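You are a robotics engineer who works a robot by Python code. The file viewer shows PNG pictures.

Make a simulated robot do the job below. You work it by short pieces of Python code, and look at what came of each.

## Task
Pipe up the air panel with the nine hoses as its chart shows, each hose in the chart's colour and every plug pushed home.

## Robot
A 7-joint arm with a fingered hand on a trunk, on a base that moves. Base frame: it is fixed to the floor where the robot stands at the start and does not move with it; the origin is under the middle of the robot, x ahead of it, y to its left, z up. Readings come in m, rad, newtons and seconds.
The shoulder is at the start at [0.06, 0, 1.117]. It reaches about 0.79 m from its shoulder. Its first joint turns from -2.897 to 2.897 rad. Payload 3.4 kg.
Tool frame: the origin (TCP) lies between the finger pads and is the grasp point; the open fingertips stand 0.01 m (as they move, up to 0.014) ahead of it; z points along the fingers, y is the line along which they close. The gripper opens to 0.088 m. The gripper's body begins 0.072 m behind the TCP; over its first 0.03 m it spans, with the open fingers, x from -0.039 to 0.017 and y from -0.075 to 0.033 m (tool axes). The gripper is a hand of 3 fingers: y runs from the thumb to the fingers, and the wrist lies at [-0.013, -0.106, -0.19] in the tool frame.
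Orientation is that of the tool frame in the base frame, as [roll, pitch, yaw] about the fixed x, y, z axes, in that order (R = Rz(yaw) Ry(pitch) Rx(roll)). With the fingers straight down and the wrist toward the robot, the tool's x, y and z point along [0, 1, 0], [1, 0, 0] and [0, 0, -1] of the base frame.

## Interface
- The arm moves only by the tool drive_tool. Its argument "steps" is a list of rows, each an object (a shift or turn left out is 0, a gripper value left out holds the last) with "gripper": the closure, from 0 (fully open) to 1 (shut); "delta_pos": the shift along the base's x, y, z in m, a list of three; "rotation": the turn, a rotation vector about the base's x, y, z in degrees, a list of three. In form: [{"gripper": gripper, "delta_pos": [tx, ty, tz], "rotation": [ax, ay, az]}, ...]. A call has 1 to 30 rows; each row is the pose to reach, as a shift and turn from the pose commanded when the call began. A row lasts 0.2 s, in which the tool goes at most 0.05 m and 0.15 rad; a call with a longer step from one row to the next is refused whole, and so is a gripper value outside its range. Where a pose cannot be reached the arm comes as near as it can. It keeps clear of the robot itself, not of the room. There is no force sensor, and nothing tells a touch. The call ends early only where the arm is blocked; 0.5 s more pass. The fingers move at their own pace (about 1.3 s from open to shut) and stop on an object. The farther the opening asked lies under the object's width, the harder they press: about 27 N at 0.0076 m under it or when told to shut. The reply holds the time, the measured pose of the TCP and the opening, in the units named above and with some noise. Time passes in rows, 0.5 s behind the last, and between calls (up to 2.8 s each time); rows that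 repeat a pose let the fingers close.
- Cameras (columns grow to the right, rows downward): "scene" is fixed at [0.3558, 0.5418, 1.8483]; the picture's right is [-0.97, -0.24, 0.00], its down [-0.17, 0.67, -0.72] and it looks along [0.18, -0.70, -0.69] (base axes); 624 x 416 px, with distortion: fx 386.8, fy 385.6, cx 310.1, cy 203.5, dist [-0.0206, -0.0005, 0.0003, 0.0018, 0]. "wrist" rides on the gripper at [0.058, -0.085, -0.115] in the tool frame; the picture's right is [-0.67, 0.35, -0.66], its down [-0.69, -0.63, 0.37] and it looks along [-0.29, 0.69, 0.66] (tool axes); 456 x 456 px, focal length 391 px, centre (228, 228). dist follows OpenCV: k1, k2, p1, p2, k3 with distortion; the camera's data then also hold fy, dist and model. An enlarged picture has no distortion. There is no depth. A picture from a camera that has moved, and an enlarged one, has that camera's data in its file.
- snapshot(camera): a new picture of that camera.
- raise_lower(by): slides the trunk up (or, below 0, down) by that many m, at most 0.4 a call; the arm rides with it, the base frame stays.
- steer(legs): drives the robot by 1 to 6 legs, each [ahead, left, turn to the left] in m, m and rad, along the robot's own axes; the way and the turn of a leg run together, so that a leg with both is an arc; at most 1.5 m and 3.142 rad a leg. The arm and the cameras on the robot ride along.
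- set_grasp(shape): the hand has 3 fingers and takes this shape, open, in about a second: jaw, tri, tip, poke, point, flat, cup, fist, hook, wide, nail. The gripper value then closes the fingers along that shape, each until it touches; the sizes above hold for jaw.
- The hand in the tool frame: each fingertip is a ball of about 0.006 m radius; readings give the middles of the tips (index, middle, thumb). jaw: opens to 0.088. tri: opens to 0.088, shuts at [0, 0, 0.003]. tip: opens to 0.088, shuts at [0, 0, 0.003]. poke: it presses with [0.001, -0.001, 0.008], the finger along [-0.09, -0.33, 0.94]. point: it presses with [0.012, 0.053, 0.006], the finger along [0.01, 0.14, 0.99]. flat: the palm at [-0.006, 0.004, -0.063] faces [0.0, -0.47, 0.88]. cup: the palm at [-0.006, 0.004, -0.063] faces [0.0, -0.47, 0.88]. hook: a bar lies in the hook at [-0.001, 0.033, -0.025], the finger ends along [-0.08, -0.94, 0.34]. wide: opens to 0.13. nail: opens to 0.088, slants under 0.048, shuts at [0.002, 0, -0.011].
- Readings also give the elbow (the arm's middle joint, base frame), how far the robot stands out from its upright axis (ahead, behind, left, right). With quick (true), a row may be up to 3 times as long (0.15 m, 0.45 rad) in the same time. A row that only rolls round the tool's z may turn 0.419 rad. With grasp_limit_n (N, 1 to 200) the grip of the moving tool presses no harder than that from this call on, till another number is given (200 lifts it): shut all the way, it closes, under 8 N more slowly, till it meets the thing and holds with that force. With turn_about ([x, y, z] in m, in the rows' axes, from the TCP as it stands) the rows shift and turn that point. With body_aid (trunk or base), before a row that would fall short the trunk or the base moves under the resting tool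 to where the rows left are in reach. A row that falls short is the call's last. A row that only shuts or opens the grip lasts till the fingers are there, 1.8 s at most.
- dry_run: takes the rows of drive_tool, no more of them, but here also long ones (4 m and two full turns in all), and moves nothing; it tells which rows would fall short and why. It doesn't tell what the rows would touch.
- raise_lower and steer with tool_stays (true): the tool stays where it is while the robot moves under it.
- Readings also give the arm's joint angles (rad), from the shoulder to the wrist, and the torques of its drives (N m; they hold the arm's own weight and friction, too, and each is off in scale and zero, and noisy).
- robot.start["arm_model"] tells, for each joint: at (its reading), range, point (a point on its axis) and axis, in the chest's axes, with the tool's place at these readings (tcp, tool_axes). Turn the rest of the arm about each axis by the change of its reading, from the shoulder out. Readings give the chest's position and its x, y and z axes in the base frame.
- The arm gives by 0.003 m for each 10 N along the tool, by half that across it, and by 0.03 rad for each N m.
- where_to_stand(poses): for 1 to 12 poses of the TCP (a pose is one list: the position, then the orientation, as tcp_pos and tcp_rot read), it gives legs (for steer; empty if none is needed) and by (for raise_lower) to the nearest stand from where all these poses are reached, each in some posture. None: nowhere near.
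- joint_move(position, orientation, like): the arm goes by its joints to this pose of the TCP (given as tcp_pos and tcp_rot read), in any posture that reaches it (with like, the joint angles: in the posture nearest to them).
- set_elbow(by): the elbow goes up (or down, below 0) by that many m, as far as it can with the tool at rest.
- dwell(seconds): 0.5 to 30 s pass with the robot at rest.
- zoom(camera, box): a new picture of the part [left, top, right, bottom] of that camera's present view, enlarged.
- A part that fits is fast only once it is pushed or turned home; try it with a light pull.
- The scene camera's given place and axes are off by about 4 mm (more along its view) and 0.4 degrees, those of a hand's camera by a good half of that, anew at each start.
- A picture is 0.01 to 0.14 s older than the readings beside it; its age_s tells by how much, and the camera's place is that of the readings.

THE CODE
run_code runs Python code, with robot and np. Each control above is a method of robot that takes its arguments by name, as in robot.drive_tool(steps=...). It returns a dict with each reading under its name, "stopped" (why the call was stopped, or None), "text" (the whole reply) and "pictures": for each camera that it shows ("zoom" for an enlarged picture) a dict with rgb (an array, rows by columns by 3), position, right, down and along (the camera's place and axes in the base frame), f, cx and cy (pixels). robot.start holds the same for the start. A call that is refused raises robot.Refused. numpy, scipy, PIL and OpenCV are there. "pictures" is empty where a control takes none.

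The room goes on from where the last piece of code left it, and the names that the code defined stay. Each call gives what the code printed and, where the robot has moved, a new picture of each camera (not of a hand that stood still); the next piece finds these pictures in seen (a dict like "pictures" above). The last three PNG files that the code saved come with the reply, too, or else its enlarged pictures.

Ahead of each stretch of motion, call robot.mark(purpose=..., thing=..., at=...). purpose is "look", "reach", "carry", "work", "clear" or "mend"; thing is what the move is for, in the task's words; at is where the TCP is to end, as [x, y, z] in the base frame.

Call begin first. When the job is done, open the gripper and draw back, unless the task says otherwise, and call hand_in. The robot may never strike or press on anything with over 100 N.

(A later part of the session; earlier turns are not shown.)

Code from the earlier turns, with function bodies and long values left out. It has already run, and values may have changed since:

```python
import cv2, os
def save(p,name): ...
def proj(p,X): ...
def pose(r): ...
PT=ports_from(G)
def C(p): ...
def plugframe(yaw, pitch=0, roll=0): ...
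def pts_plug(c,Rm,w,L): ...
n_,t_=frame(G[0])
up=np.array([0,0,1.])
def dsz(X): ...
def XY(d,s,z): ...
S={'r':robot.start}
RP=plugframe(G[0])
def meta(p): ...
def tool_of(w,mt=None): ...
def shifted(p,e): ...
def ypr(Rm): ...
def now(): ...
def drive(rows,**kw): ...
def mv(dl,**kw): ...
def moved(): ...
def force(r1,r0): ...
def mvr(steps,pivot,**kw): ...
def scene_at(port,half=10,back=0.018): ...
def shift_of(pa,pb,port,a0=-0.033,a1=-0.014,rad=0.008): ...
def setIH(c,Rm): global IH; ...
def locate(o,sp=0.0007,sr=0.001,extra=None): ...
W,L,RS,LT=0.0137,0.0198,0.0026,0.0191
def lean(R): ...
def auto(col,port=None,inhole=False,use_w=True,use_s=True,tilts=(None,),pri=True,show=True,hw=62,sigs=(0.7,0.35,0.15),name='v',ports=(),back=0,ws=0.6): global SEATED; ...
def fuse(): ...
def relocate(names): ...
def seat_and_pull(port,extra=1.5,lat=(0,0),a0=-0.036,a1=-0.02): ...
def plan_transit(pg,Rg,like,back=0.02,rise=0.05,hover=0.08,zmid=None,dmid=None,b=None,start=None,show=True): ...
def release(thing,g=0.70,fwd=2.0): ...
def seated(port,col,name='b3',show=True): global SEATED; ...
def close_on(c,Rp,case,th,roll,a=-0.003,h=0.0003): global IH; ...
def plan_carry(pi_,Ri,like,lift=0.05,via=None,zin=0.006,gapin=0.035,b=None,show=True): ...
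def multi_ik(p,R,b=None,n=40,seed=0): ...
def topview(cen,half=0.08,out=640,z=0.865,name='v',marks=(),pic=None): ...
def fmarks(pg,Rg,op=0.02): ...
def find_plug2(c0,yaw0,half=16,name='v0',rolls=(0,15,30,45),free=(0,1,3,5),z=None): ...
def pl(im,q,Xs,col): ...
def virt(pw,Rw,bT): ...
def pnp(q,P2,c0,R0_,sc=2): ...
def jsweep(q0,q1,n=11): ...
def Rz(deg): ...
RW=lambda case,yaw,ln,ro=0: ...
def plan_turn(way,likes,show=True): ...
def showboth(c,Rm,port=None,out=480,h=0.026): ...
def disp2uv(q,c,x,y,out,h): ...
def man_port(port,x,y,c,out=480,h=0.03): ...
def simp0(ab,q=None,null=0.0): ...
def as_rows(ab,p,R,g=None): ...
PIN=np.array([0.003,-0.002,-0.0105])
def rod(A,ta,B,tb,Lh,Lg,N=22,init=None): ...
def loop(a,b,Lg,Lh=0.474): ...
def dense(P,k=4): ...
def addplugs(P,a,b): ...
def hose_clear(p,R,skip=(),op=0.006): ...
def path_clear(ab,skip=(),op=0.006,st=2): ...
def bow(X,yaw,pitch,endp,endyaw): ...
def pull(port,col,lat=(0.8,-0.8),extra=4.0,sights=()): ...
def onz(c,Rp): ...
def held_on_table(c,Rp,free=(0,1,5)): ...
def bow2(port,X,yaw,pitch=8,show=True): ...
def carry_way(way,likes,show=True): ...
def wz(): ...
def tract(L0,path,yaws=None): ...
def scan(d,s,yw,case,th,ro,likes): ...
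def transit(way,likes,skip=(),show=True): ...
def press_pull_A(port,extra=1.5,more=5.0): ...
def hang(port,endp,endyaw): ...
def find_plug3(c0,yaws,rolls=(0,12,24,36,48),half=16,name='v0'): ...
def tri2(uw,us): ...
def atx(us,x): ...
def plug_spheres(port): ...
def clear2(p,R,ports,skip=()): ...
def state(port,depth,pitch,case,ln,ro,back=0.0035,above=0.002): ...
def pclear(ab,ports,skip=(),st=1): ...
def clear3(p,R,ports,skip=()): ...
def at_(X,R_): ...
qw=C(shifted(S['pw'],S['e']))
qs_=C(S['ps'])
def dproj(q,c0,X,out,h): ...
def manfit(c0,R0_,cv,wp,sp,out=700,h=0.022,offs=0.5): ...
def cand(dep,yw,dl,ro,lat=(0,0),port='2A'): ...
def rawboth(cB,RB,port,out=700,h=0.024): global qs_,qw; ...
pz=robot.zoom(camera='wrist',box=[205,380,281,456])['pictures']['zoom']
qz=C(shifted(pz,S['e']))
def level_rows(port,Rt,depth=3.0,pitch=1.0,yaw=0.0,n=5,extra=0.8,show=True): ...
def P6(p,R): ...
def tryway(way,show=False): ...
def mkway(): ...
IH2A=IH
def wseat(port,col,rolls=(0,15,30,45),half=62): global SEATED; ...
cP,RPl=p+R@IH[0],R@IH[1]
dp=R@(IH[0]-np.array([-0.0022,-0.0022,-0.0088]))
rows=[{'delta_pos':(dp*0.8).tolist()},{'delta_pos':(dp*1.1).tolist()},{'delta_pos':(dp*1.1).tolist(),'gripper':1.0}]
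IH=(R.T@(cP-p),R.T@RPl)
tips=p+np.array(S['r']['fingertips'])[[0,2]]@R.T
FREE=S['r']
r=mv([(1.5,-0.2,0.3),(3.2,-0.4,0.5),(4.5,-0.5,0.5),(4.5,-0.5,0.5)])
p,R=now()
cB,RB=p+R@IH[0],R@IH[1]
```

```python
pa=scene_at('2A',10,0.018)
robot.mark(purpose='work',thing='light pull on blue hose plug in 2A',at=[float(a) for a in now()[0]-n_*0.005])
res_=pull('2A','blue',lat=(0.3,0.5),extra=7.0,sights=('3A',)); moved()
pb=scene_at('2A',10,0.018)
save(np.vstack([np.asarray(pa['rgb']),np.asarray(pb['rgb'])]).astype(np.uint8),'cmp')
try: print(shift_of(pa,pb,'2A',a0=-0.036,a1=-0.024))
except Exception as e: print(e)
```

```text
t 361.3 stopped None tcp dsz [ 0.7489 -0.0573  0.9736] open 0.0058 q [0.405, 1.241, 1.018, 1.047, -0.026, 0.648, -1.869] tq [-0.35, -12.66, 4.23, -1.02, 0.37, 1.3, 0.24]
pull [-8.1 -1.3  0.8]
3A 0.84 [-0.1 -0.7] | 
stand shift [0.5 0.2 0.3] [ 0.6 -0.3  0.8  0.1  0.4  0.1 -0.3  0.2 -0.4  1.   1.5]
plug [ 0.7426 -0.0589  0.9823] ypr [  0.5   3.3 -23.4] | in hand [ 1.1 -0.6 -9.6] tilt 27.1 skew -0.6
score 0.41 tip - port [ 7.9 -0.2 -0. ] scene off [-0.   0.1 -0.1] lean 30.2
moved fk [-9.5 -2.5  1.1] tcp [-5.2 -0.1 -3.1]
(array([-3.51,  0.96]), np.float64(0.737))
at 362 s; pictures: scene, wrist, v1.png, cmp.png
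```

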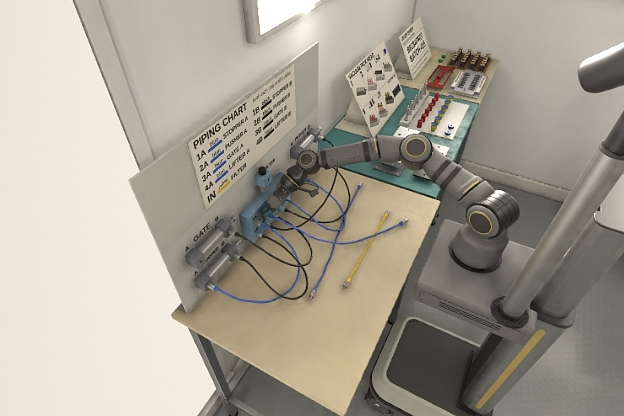

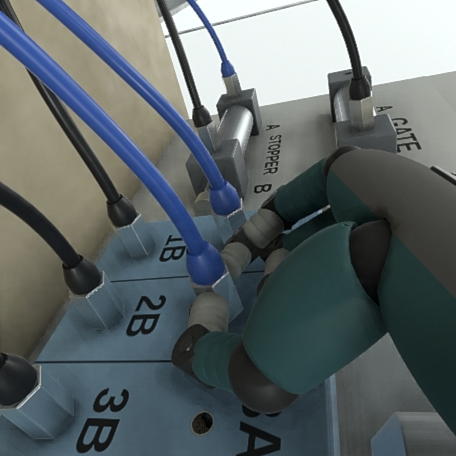

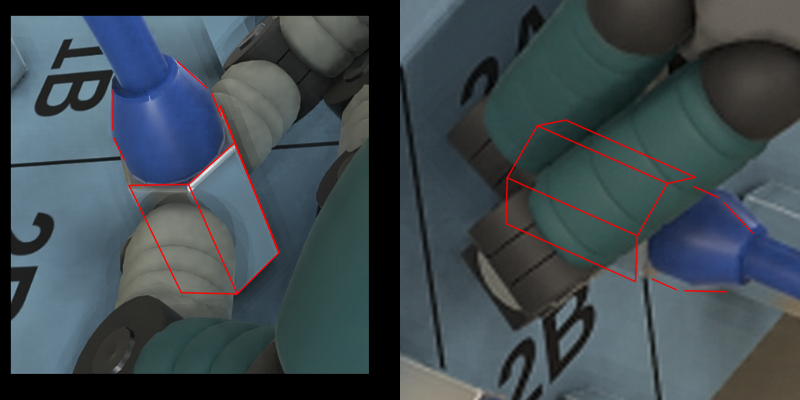

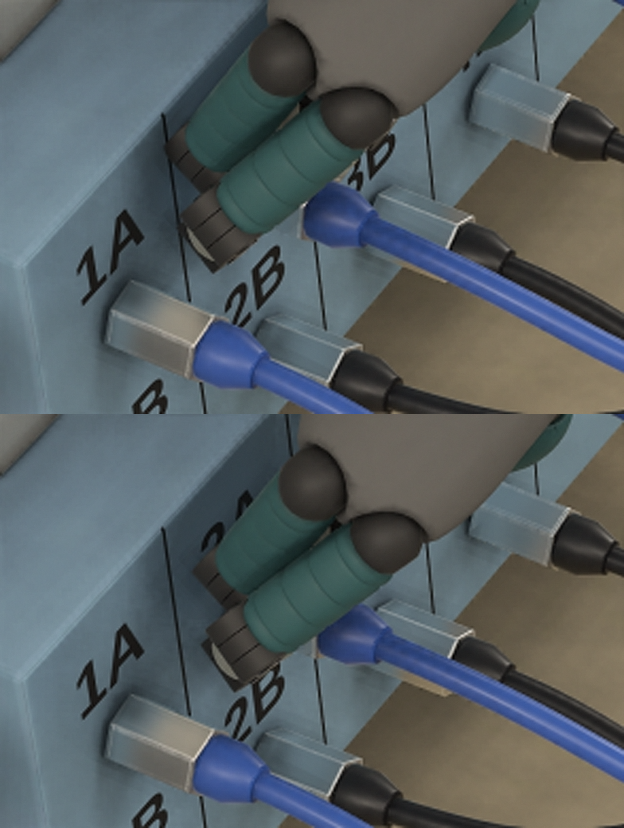

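```python
robot.mark(purpose='mend',thing='blue hose plug, lift clear of 2A',at=[float(a) for a in now()[0]-n_*0.014])
r=mv([(-2.0,0,0),(-5.0,0,-0.3),(-8.5,0,-0.8),(-11.0,0,-1.5)])
moved(); print(force(r,FREE),r['fingertips'])
relocate(['3A','2A']); res_=auto('blue','2A',tilts=((27,0,0),(15,0,0),(5,0,0),(-5,0,0)),pri=True)
p,R=now(); cB,RB=p+R@IH[0],R@IH[1]; showboth(cB,RB,'2A',out=600,h=0.028)
```

```text
t 362.8 stopped None tcp dsz [ 0.7327 -0.0573  0.9758] open 0.0065 q [0.454, 1.21, 1.031, 1.154, -0.021, 0.599, -1.873] tq [0.25, -13.05, 5.04, -2.92, 0.33, -0.13, -0.03]
moved fk [-13.4   0.7  -1.3] tcp [-16.1   0.    2.2]
[-0.7  0.2  1. ] [[0.0031, 0.0088, -0.0115], [-0.0075, -0.0026, -0.0492], [0.0047, -0.0128, -0.0126]]
3A 0.39 [-0.3 -0.9] | 2A 0.0 [-5.5  0. ] | 
stand shift [-0.2  0.2  0.7] [-0.2  0.3  1.   0.   0.   0.   0.3 -0.4 -1.2]
0.28 [ -4.1   3.3 -14. ]; 0.21 [ -1.3  18.5 -37.1]; 0.22 [ -0.1  15.6 -36.4]; 0.21 [ -1.2  18.5 -37.4]; plug [ 0.7257 -0.0607  0.9816] ypr [ -4.1   3.3 -14. ] | in hand [  2.7  -1.4 -10. ] tilt 26.1 skew -5.2
score 0.28 tip - port [-9.1 -3.5 -0.7] scene off [-0.2  0.1 -0.2] lean 30.2
at 363 s; pictures: scene, wrist, v.png
```

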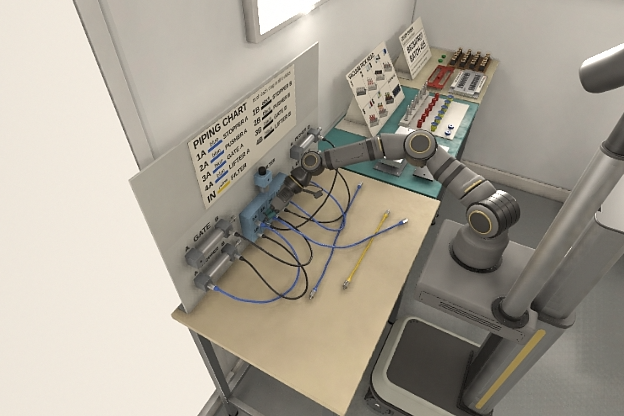

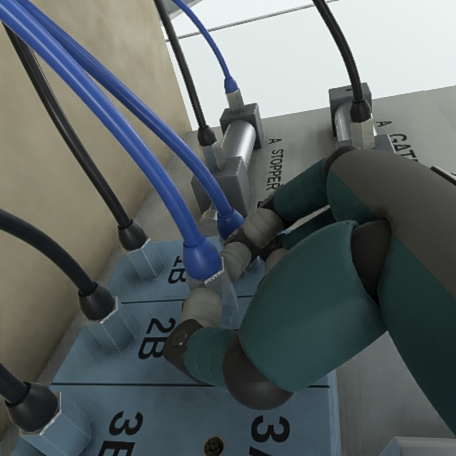

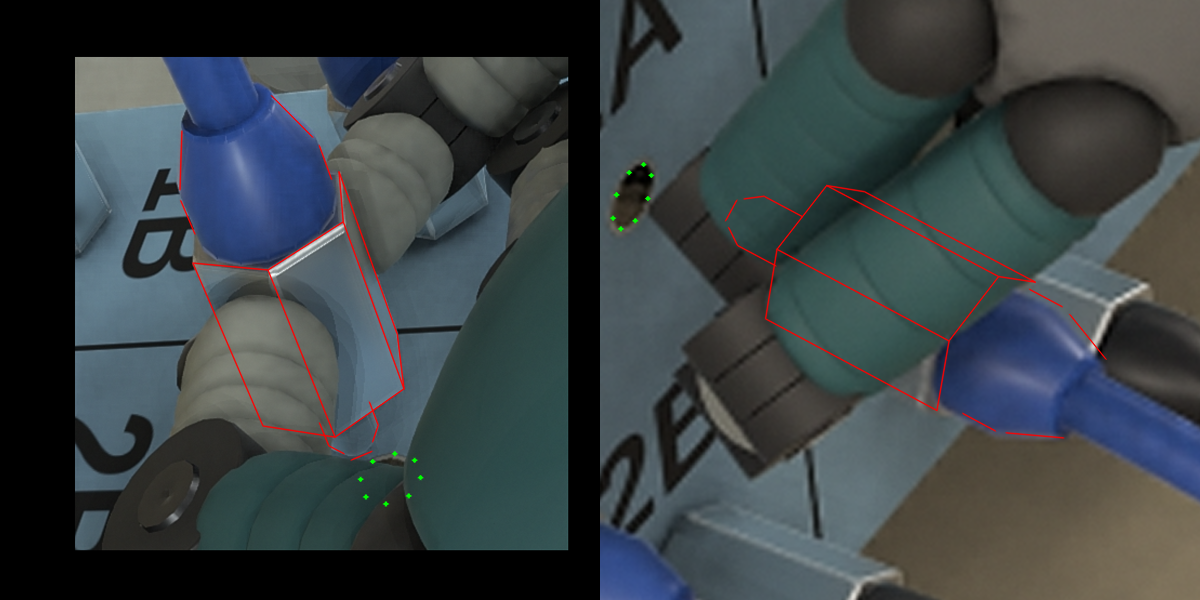

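```python
def edge_port(port,box):
    global pz,qz
    pz=robot.zoom(camera='wrist',box=box)['pictures']['zoom']
    qz=C(shifted(pz,S['e'])); im=np.asarray(pz['rgb']).astype(np.uint8).copy()
    for a in np.arange(16)*np.pi/8:
        u=proj(qz,PT[port]+0.0032*(np.cos(a)*t_+np.sin(a)*up)); cv2.circle(im,(int(u[0]*16),int(u[1]*16)),16,(0,255,0),-1,cv2.LINE_AA,4)
    save(cv2.resize(im,None,fx=2,fy=2,interpolation=cv2.INTER_CUBIC),'z')
def edge_fix(port,du,dv):
    uv=proj(qz,PT[port])+np.array([du,dv])/2; o=[(meta(pz),port,uv[0],uv[1],1.0)]
    S['e']=np.zeros(6); pr_=pose(S['r'])[0]-tool_of(S['w'])[0]; locate(o,extra=lambda e:(e[:3]-pr_)/0.0008)
edge_port('3A',[176,380,252,456]); rawboth(cB,RB,'2A')
F,B=pts_plug(cB,RB,W,L)
for k in range(6): print(k,np.round(dproj(qw,cB,B[k],700,0.024)),np.round(dproj(qw,cB,F[k],700,0.024)),np.round(dproj(qs_,cB,B[k],700,0.024)))
```

```text
0 [304. 170.] [388. 385.] [400. 500.]
1 [402. 175.] [482. 396.] [416. 405.]
2 [408. 243.] [491. 470.] [484. 317.]
3 [306. 309.] [397. 536.] [534. 325.]
4 [203. 299.] [299. 521.] [517. 419.]
5 [208. 229.] [299. 445.] [450. 506.]
at 363 s; pictures: z.png, v.png, raw.png
```

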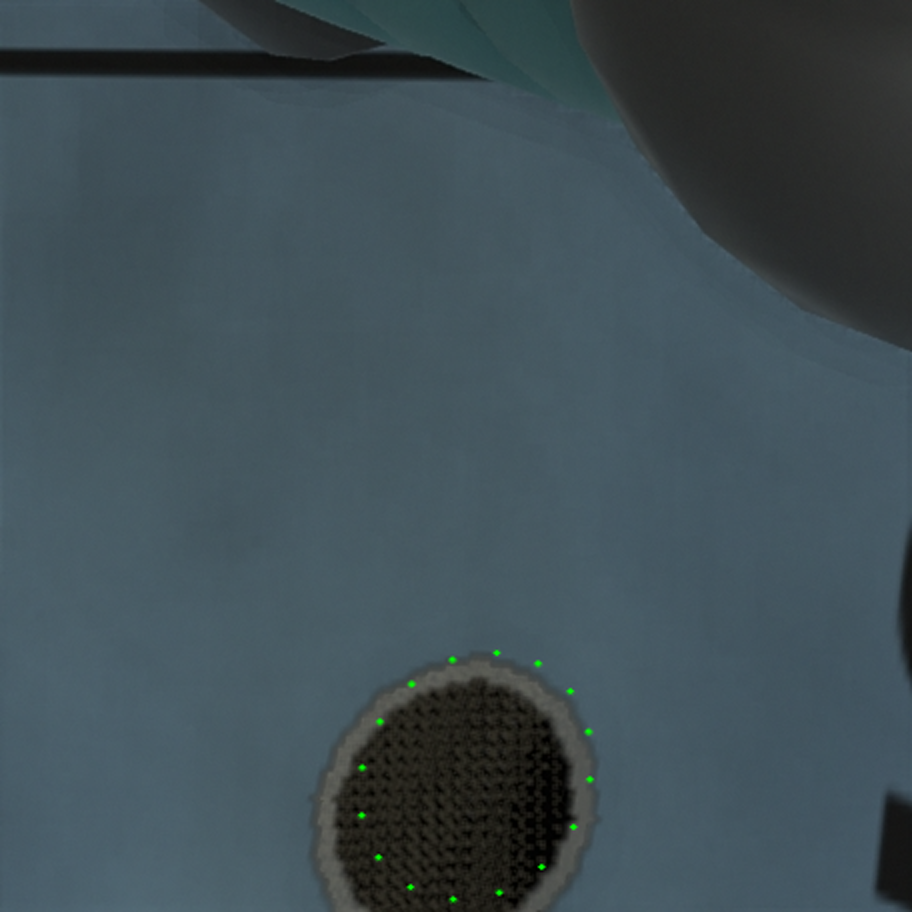

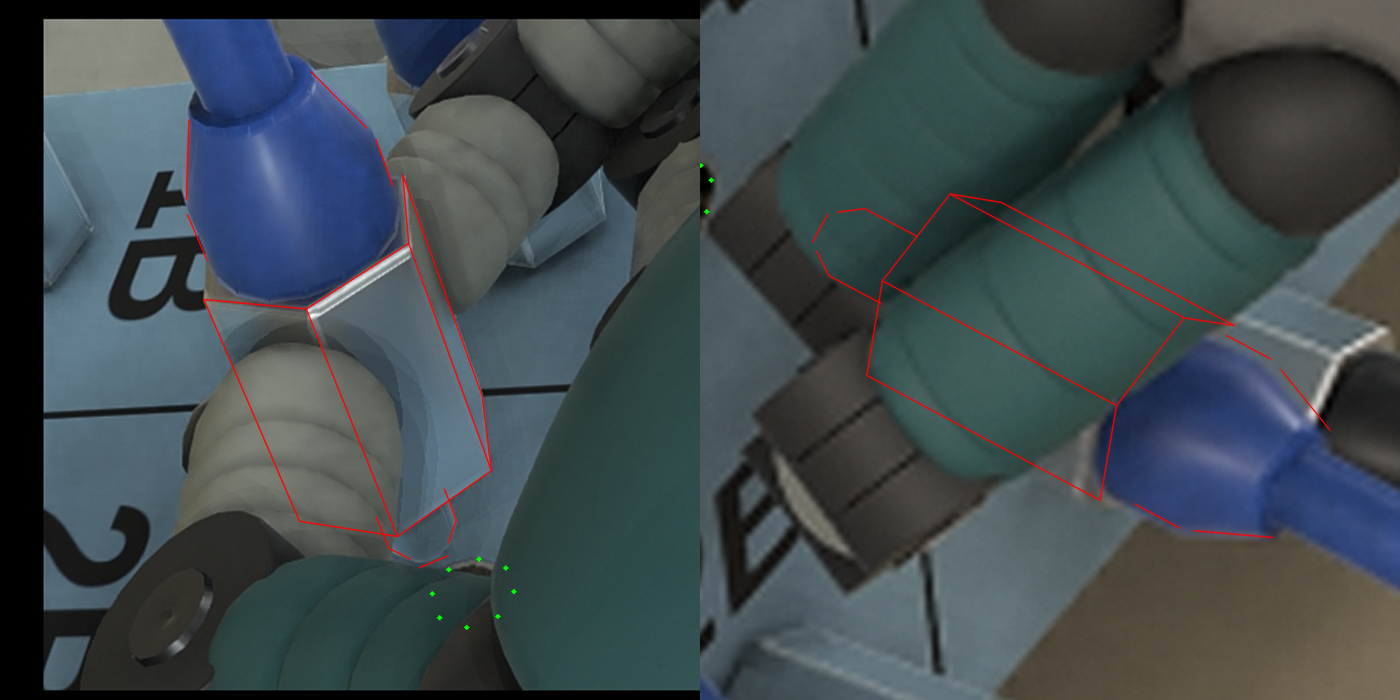

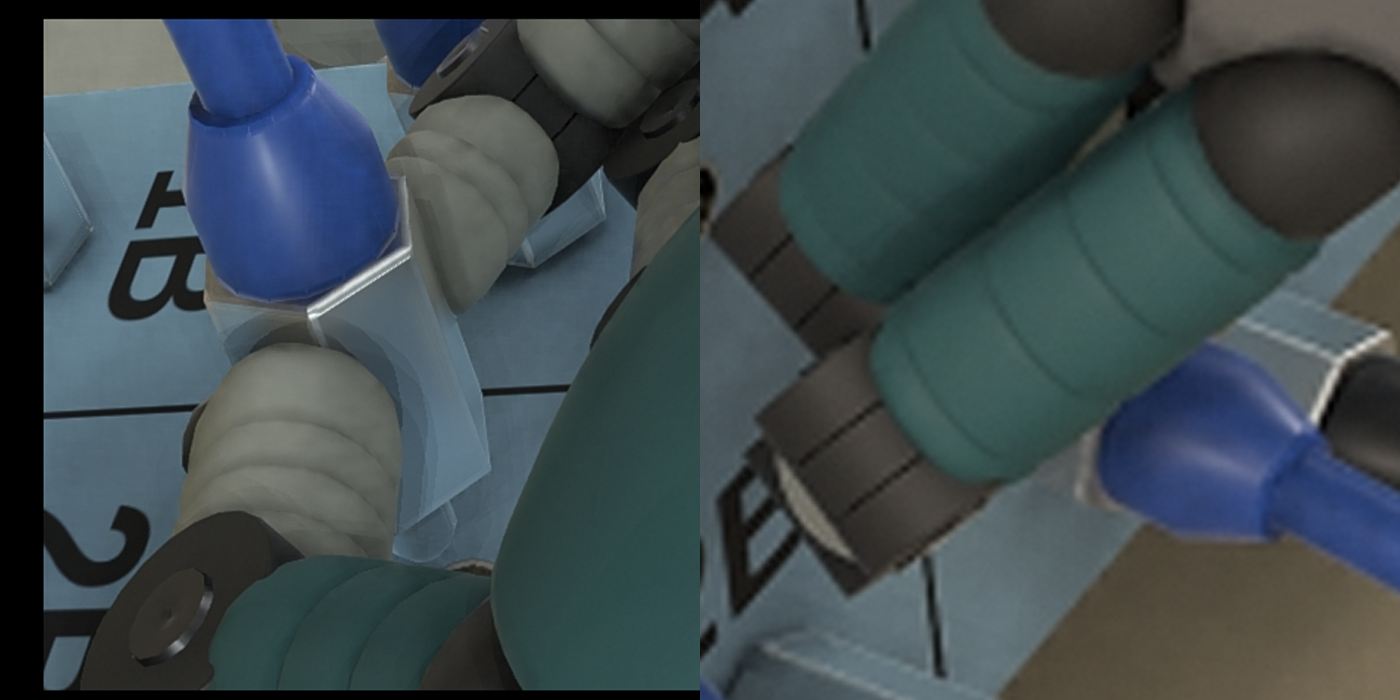

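```python
wp=[(2,'B',411,249),(3,'B',309,313),(1,'B',403,177),(4,'B',206,302),(2,'F',490,470),(3,'F',399,533),(-0.0215,'A',251,90)]
q_old=qw; uvw=[(k,e,*disp2uv(qw,cB,u,v,700,0.024)) for k,e,u,v in wp]
edge_fix('3A',-22,25); qw=C(shifted(S['pw'],S['e']))
sc_=700/(2*0.024*qw['f']/np.linalg.norm(cB-qw['position'])); wp2=[(k,e,*((np.array([u,v])-proj(qw,cB))*sc_+350)) for k,e,u,v in uvw]
cM,RM=manfit(cB,RB,cB,wp2,[(0,'B',380,497),(-0.0215,'A',592,485)],h=0.024)
setIH(cM,RM); print(dsz(cM+RM[:,0]*LT-PT['2A'])*1000)
showboth(cM,RM,'2A',out=600,h=0.028)
p,R=now(); TIPV=IH[0]+IH[1][:,0]*LT
for yw,dl in ((4,2),(4,5),(6,5)):
    p2,R2=cand(9.3,yw,dl,0); print(yw,dl,lean(R2),ypr(R2@IH[1]),clear3(p2,R2,('1A','4A')))
```

```text
stand shift [-0.3  0.7  1.1] [ 0.4 -0.4 -0.2  1.1  1.6  0.1 -0.2  0.2  0.3  0.3 -0.7]
res [-1.  -0.6 -0.1 -0.8  0.1  1.1  1.4 -0.5 -0.1 -0.2 -0.2 -0.   0.   1.2  1.  -0.1 -0.4  0.1  0.1  0.2  0.2  0.  -0.   0.   0.8  0.3  0. ] off [0.4 0.2 0. ]
plug [ 0.7259 -0.06    0.9821] ypr [ -3.8   3.4 -13.5] | in hand [ 2.4 -1.2 -9.9] tilt 26.1 skew -5.0
[-8.8458 -2.7351 -0.0882]
4 2 31.1 [  0.2   5.3 -13.3] {'1A': (6.2, 'idx1'), '4A': (33.3, 'th1'), 'hose': (18.3, 'idx1:b1'), 'face': -0.9}
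4 5 34.0 [  0.2   8.3 -13.1] {'1A': (5.4, 'idx1'), '4A': (32.5, 'th1'), 'hose': (16.6, 'idx1:b1'), 'face': -1.1}
6 5 33.4 [  2.2   8.3 -13.1] {'1A': (6.1, 'idx1'), '4A': (31.5, 'th1'), 'hose': (16.5, 'idx1:b1'), 'face': -2.1}
at 363 s; pictures: v.png
```

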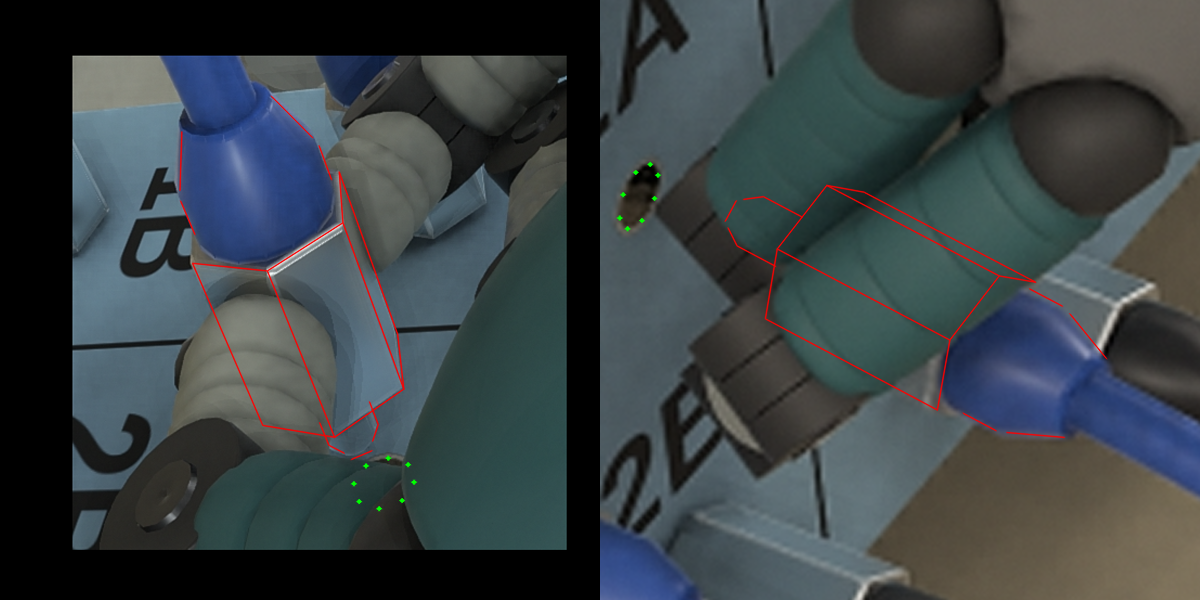

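```python
FREE=S['r']
robot.mark(purpose='work',thing='push blue hose plug into 2A',at=[float(a) for a in p+n_*0.012+t_*0.002])
r=mvr([(2.5,2.0,0.0,up*1.0),(6.0,2.5,0.1,up*2.0),(9.0,2.3,0.1,up*2.0),(11.8,2.2,0.2,up*2.0),(14.0,2.2,0.3,up*2.0)],PIN)
moved(); print(force(r,FREE),r['fingertips'])
relocate(['3A']); res_=auto('blue','2A',tilts=((26,-5,0),),pri=True)
p,R=now(); cB,RB=p+R@IH[0],R@IH[1]; showboth(cB,RB,'2A',out=600,h=0.026)
```

```text
t 364.2 stopped None tcp dsz [ 0.7463 -0.0529  0.9737] open 0.0065 q [0.387, 1.264, 1.025, 1.004, -0.031, 0.696, -1.894] tq [-0.01, -13.89, 4.72, -4.56, 0.32, -0.93, -0.08]
moved fk [12.2  3.3 -0.7] tcp [13.5  4.4 -2.1]
[ 5.1  1.3 -0.7] [[0.003, 0.0083, -0.0109], [-0.0075, -0.0026, -0.0492], [0.006, -0.0126, -0.0125]]
3A 0.86 [-1.   0.1] | 
stand shift [-0.3  0.8  0. ] [ 0.  -0.2 -0.2  1.2  0.   0.  -0.   0.1  0.1 -0.6  0.1]
plug [ 0.7384 -0.0572  0.9805] ypr [ -4.4   6.9 -12.1] | in hand [  3.4  -1.8 -10.5] tilt 22.0 skew -6.8
score 0.35 tip - port [ 3.6 -0.2 -0.4] scene off [ 0.1 -0.2  0.2] lean 29.7
at 365 s; pictures: scene, wrist, v.png
```

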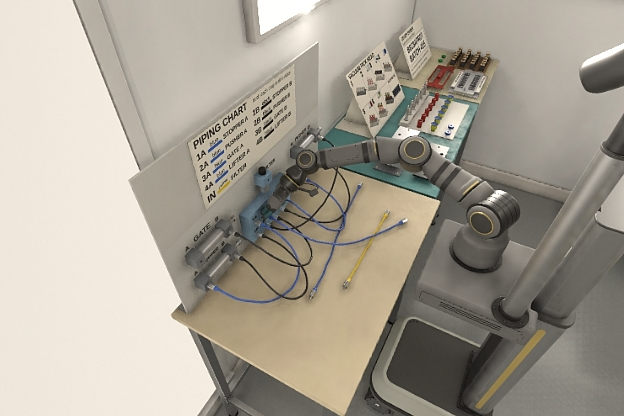

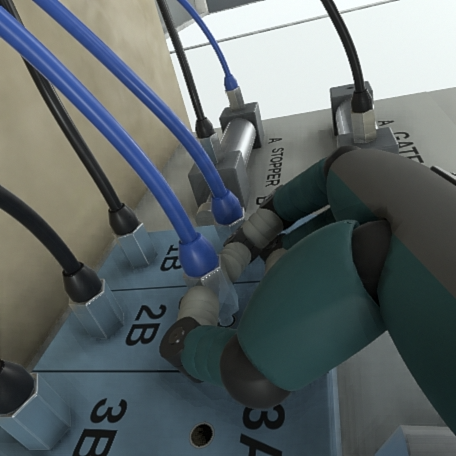

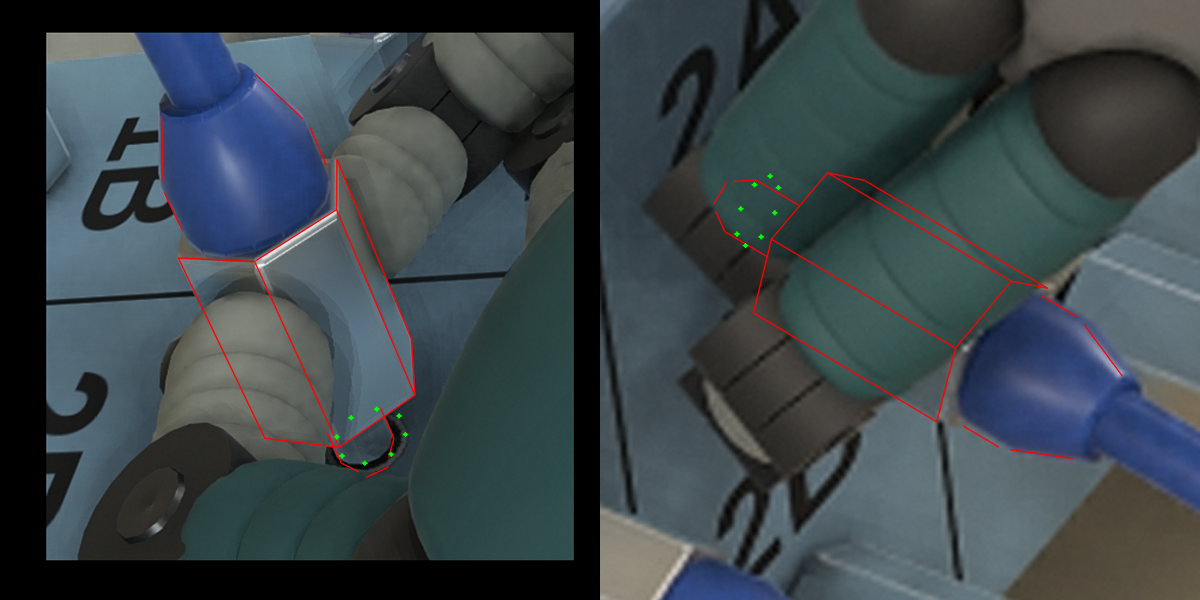

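```python
r=mvr([(0.3,-0.8,1.8,t_*-0.5),(1.5,-1.4,2.7,t_*-1.0),(3.8,-1.4,2.6,t_*-1.5),(6.0,-1.3,2.3,t_*-2.0),(7.0,-1.3,2.2,t_*-2.0)],PIN)
moved(); print(force(r,FREE),r['fingertips'])
relocate(['3A']); res_=auto('blue','2A',inhole=True,tilts=((29,-4,0),),pri=False)
p,R=now(); cB,RB=p+R@IH[0],R@IH[1]; showboth(cB,RB,'2A',out=600,h=0.026); print(clear3(p,R,('1A','4A')))
```

```text
t 366.0 stopped None tcp dsz [ 0.7506 -0.0544  0.9773] open 0.0069 q [0.389, 1.272, 1.037, 0.998, -0.035, 0.681, -1.925] tq [1.87, -15.13, 4.92, -6.83, 0.13, -2.16, -0.34]
moved fk [ 5.2 -0.4  2.6] tcp [ 4.3 -1.5  3.6]
[10.5 -0.   0.5] [[0.003, 0.0083, -0.0109], [-0.0075, -0.0026, -0.0492], [0.0083, -0.0119, -0.0114]]
3A 0.84 [0.  0.7] | 
stand shift [ 0.2  0.  -0.7] [-0.4 -0.3  0.3 -0.  -0.9 -0.   0.2  0.1 -1.1  0.8 -0.3]
plug [ 0.7396 -0.0576  0.9831] ypr [-5.1  1.7 -9.2] | in hand [  5.1  -1.5 -10.9] tilt 29.0 skew -9.0
score 0.38 tip - port [ 4.8 -0.7  0.2] scene off [-0.2  0.  -0.1] lean 31.6
{'1A': (6.3, 'idx1'), '4A': (36.0, 'th1'), 'hose': (18.9, 'idx1:b1'), 'face': 1.7}
at 366 s; pictures: scene, wrist, v.png
```

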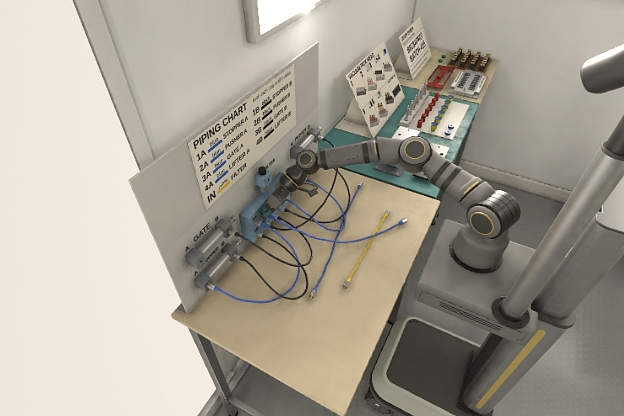

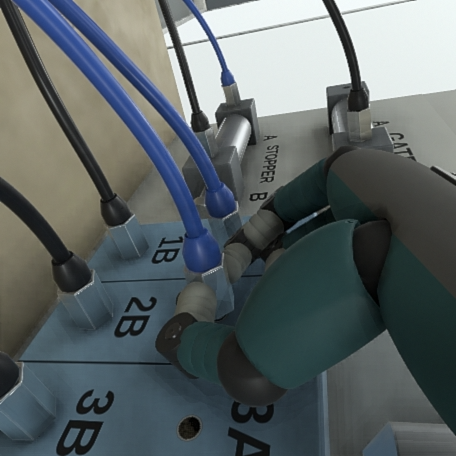

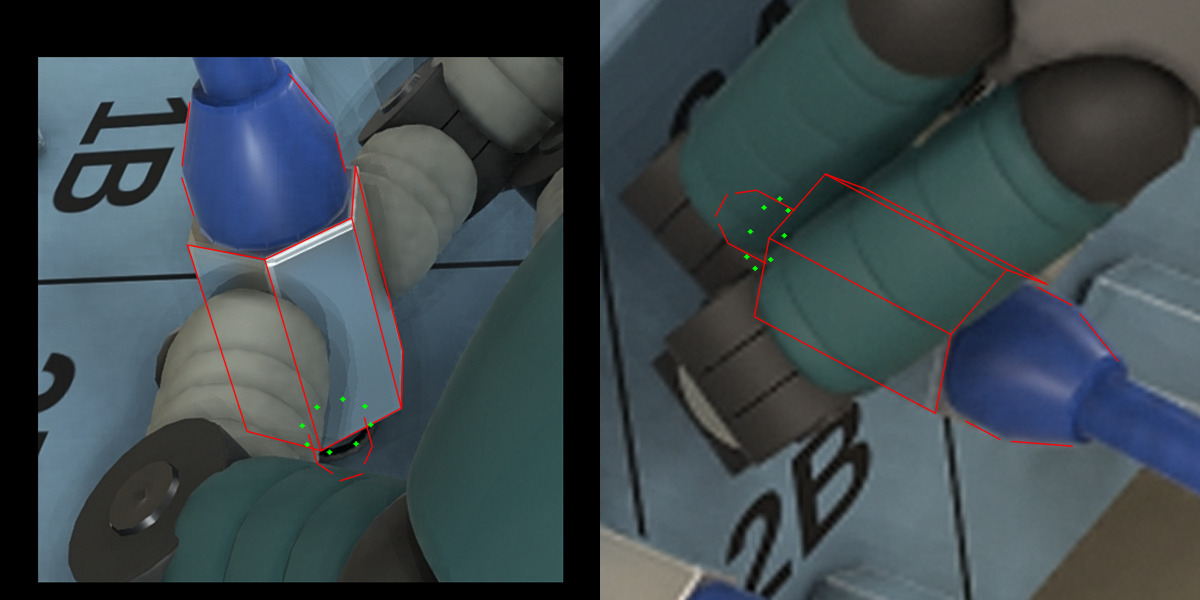

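```python
robot.mark(purpose='mend',thing='blue hose plug in 2A, pinch farther back',at=[float(a) for a in now()[0]-n_*0.008])
rows=[{'delta_pos':(XY(*a)/1000).tolist()} for a in [(1.8,-0.4,0),(3.3,-0.6,0),(3.3,-0.6,0),(0,-0.6,0),(-4,-0.6,-0.3)]]
rows+=[{'delta_pos':(XY(-4,-0.6,-0.3)/1000).tolist(),'gripper':0.79},{'delta_pos':(XY(-7,-0.6,-1.0)/1000).tolist(),'gripper':0.79}]
cP,RPl=now()[0]+now()[1]@IH[0],now()[1]@IH[1]
r=drive(rows); moved(); print(force(r,FREE),r['fingertips'])
relocate(['3A']); p,R=now(); Rm=RP@plugframe(0,np.radians(8),np.radians(-10)); c_=PT['2A']+Rm[:,0]*(0.0062-LT); IH=(R.T@(c_-p),R.T@Rm)
res_=auto('blue','2A',inhole=True,pri=False,back=0,name='v1')
p,R=now(); cB,RB=p+R@IH[0],R@IH[1]; showboth(cB,RB,'2A',out=600,h=0.026)
tips=p+np.array(S['r']['fingertips'])[[0,2]]@R.T; print(np.round((tips-cB)@RP*1000,1))
```

```text
t 368.5 stopped None tcp dsz [ 0.7472 -0.0572  0.9758] open 0.0185 q [0.414, 1.262, 1.04, 1.04, -0.033, 0.656, -1.929] tq [-0.28, -13.56, 4.65, -3.03, 0.33, -0.06, 0.02]
moved fk [-2.6 -3.8 -1.5] tcp [-3.4 -2.8 -1.5]
[ 0.3  0.5 -0.5] [[0.0019, 0.015, -0.0111], [-0.0067, -0.003, -0.0415], [0.0023, -0.0159, -0.0113]]
3A 0.81 [-1.9 -0.2] | 
stand shift [-0.8  1.2  0.5] [ 0.1 -0.8 -0.7  1.9  0.7  0.1  0.   0.5  0.1  0.8 -0.7]
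plug [ 0.7391 -0.0583  0.9822] ypr [ -0.5   6.4 -12.8] | in hand [  3.1   0.4 -10.3] tilt 25.3 skew -3.3
score 0.21 tip - port [4.3 0.1 0.9] scene off [ 0.1  0.1 -0.1] lean 31.6
[[ -0.5  14.    4.3]
 [  1.3 -16.1  -2.2]]
at 369 s; pictures: scene, wrist, v1.png, v.png
```

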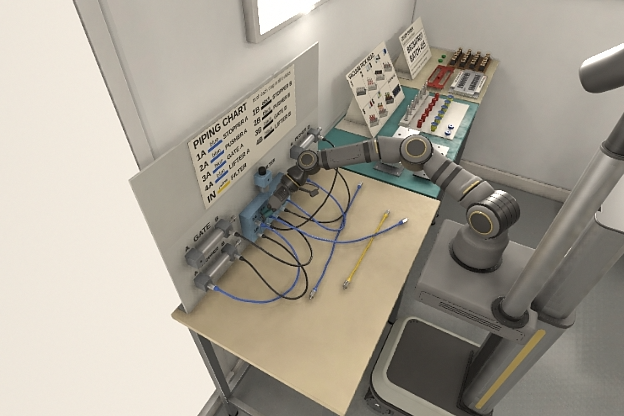

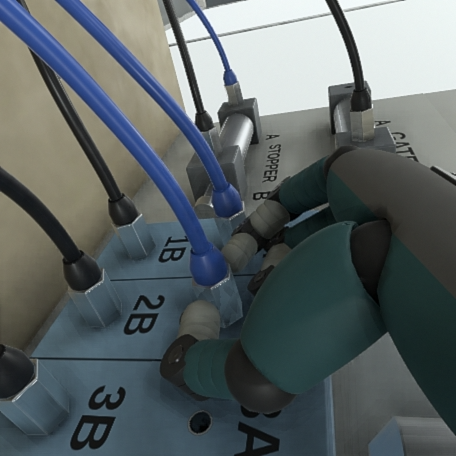

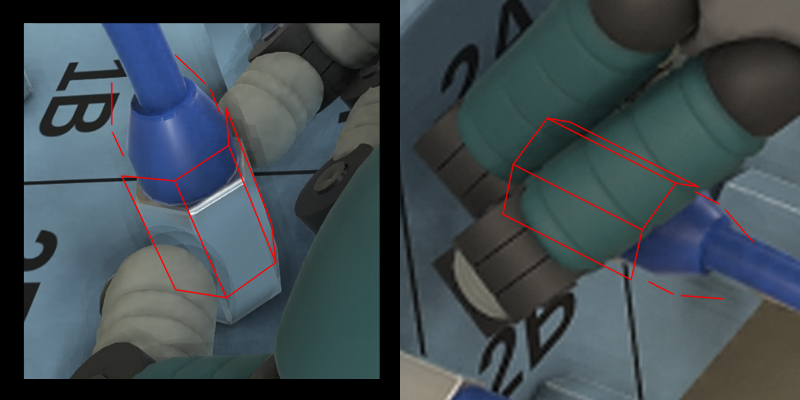

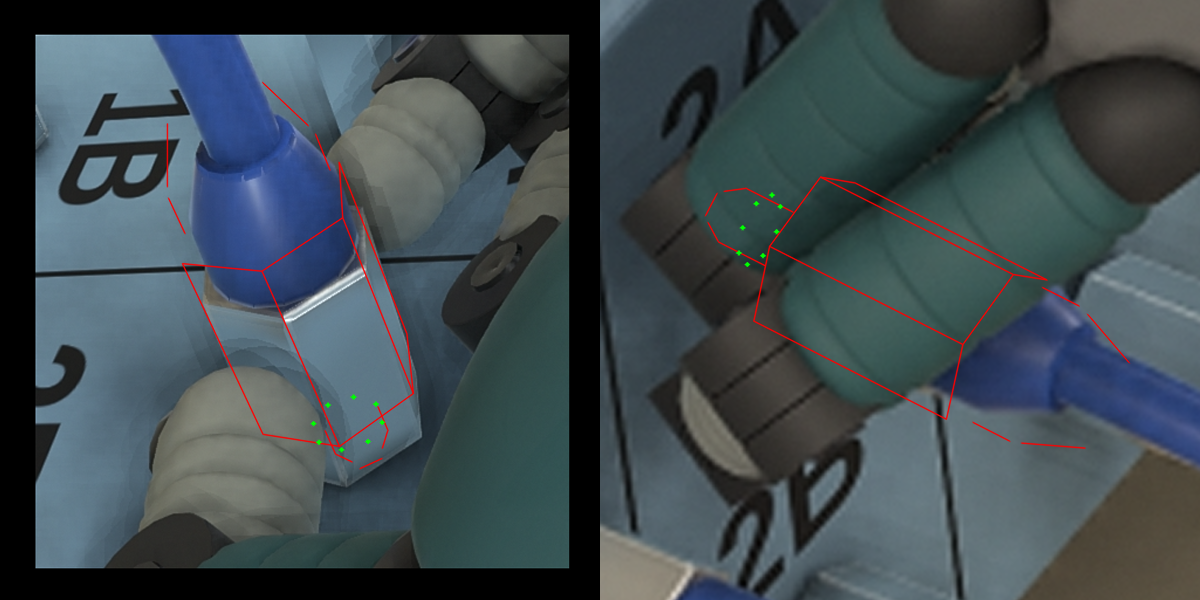

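```python
p,R=now(); Rm=RP@plugframe(0,np.radians(2),np.radians(-10)); c_=PT['2A']+Rm[:,0]*(0.009-LT); IH=(R.T@(c_-p),R.T@Rm)
res_=auto('blue','2A',inhole=True,pri=False,back=0,name='v1')
p,R=now(); cB,RB=p+R@IH[0],R@IH[1]; showboth(cB,RB,'2A',out=600,h=0.026)
tips=p+np.array(S['r']['fingertips'])[[0,2]]@R.T; print(np.round((tips-cB)@RP*1000,1))
wseat('2A','blue',rolls=(-10,)); wseat('2B','black',rolls=(38,))
```

```text
plug [ 0.7437 -0.0584  0.9826] ypr [ -0.5   4.1 -10.2] | in hand [-1.1 -0.  -8.2] tilt 27.6 skew -3.8
score 0.38 tip - port [ 9.  -0.1  0.7] scene off [ 0.2 -0.1  0.2] lean 31.6
[[ -5.1  14.2   3.9]
 [ -3.3 -16.   -2.6]]
2A depth 9.0 yaw,pitch,roll [-0.5  4.  -9.9] lat [ 0.  -0.1] score 0.35
2B depth 8.8 yaw,pitch,roll [ 1.1  1.2 38.5] lat [ 0.2 -0.1] score 0.5
at 369 s; pictures: v.png, w_2A.png, w_2B.png
```

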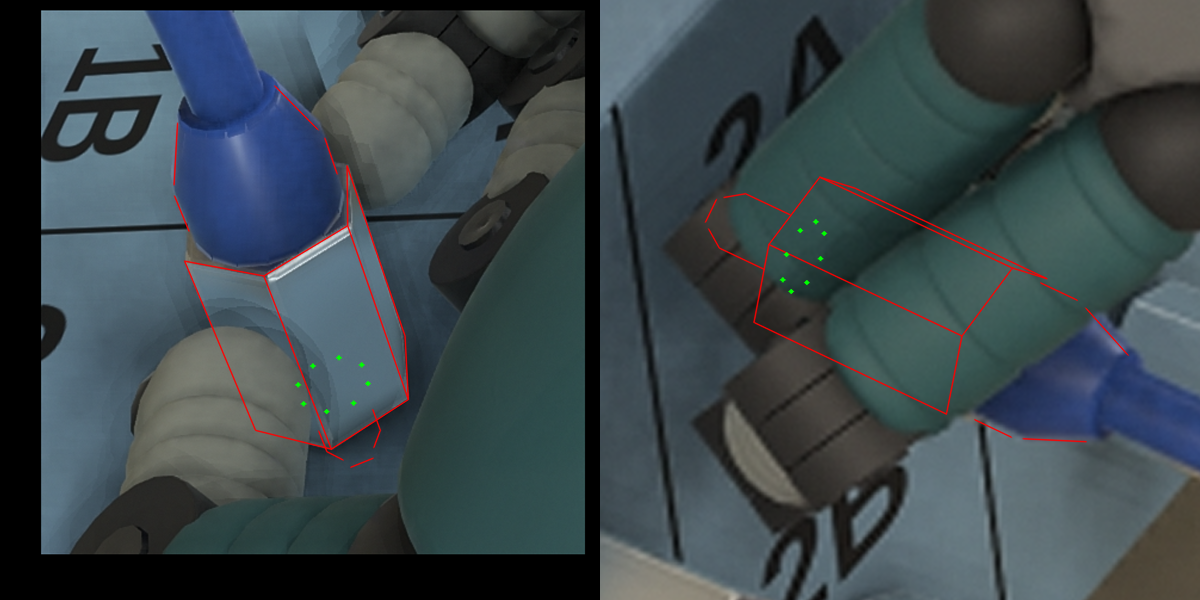

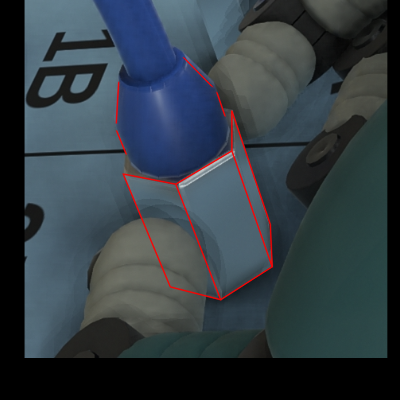

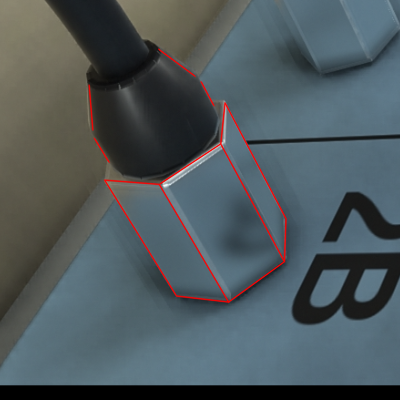

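```python
pa=scene_at('2A',10,0.018); FREE=S['r']
robot.mark(purpose='work',thing='press blue hose plug home in 2A and pull lightly',at=[float(a) for a in now()[0]-n_*0.003])
o=(-0.5,1.8,-0.8)
rows=[{'delta_pos':(XY(*o)/1000).tolist(),'gripper':0.82},{'delta_pos':(XY(*o)/1000).tolist(),'gripper':1.0}]
rows+=[{'delta_pos':(XY(o[0]+a,o[1]-0.3,o[2]+0.6)/1000).tolist()} for a in (3,6.5,9.5,9.5)]
r=drive(rows,grasp_limit_n=27); moved(); print(force(r,FREE),r['fingertips'])
res_=pull('2A','blue',lat=(0.3,0.3),extra=7.5,sights=('3A',)); moved()
pb=scene_at('2A',10,0.018)
save(np.vstack([np.asarray(pa['rgb']),np.asarray(pb['rgb'])]).astype(np.uint8),'cmp')
print(shift_of(pa,pb,'2A',a0=-0.038,a1=-0.027))
```

```text
t 370.1 stopped None tcp dsz [ 0.7506 -0.0548  0.9756] open 0.0102 q [0.379, 1.281, 1.033, 0.979, -0.037, 0.684, -1.925] tq [-1.14, -14.84, 5.93, -6.22, 0.48, -2.68, -0.39]
moved fk [ 5.   3.6 -0.8] tcp [ 3.4  2.4 -0.2]
[15.3  5.7 -0.9] [[0.0032, 0.0086, -0.0101], [-0.0071, -0.0031, -0.0454], [0.0051, -0.0131, -0.0112]]
t 371.1 stopped None tcp dsz [ 0.7457 -0.0554  0.9755] open 0.0071 q [0.422, 1.251, 1.042, 1.07, -0.031, 0.637, -1.925] tq [-2.99, -12.55, 5.54, 0.5, 0.77, 1.62, 0.24]
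pull [-8.2  2.2  0.3]
3A 0.85 [-0.3 -0.4] | 
stand shift [-0.4  0.   0.6] [ 0.  -0.1 -0.5  0.2  0.8  0.   0.   0.1  0.5  0.1 -0.9]
plug [ 0.7436 -0.0584  0.9822] ypr [ -1.7   4.  -20.6] | in hand [-2.  -1.4 -8.1] tilt 27.5 skew -4.7
score 0.33 tip - port [ 9.  -0.5  0.3] scene off [ 0.2 -0.1  0.1] lean 31.7
moved fk [-8.1 -0.5  1.5] tcp [-4.9 -0.7 -0.1]
(array([-0.15, -0.56]), np.float64(0.96))
at 371 s; pictures: scene, wrist, v1.png, cmp.png
```

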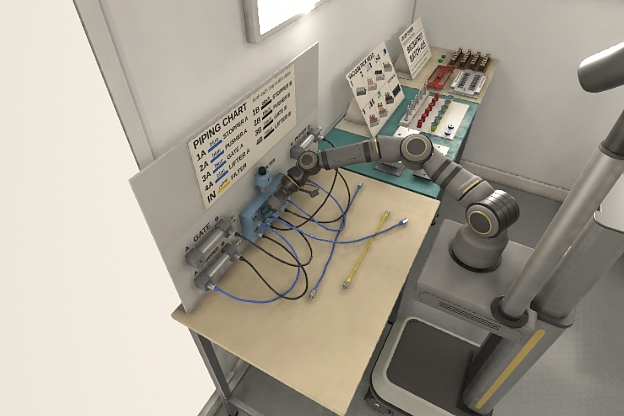

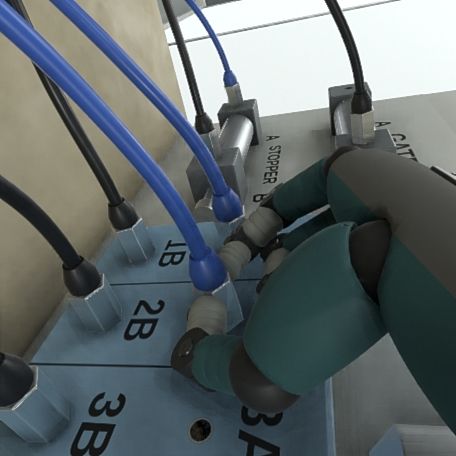

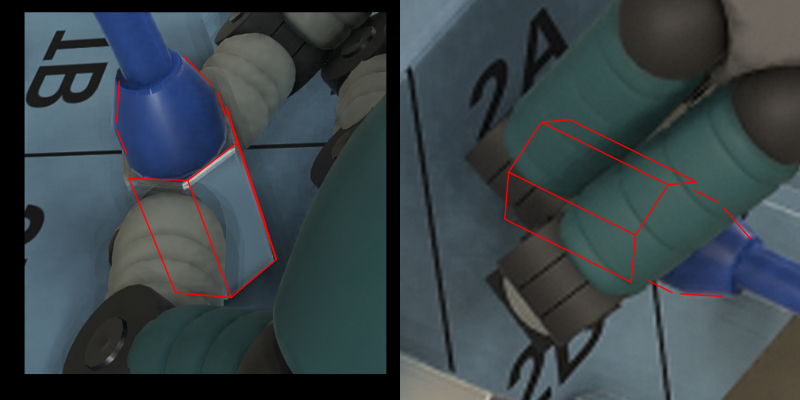

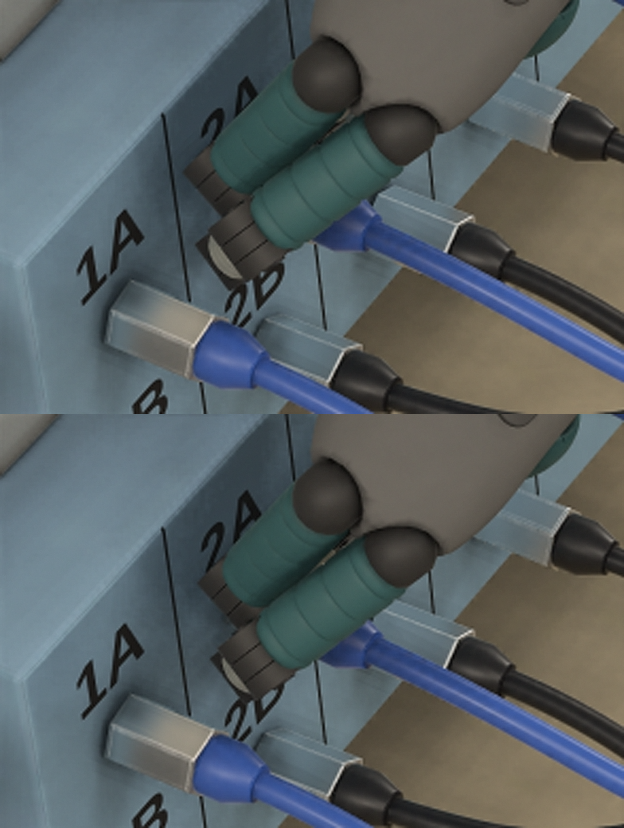

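```python
print(S['r']['fingertips'])
r=mv([(-1.5,0,0),(-3.0,0,0)]); print('pull',force(r,FREE),r['fingertips']); moved()
pc=scene_at('2A',10,0.018)
save(np.vstack([np.asarray(pb['rgb']),np.asarray(pc['rgb'])]).astype(np.uint8),'cmp')
print(shift_of(pa,pc,'2A',a0=-0.038,a1=-0.027))
```

```text
[[0.0025, 0.0086, -0.01], [-0.0074, -0.0019, -0.048], [0.0002, -0.0134, -0.0111]]
t 372.0 stopped None tcp dsz [ 0.7431 -0.0551  0.9748] open 0.0061 q [0.435, 1.243, 1.044, 1.096, -0.03, 0.623, -1.923] tq [-2.85, -12.17, 5.8, 0.27, 0.71, 1.45, 0.2]
pull [-7.2  2.4  0.3] [[0.0025, 0.0086, -0.01], [-0.0074, -0.0019, -0.048], [-0.0001, -0.0126, -0.0109]]
moved fk [-2.8 -1.  -0.2] tcp [-2.6  0.4 -0.7]
(array([-2.09, -2.36]), np.float64(0.814))
at 372 s; pictures: scene, wrist, cmp.png
```

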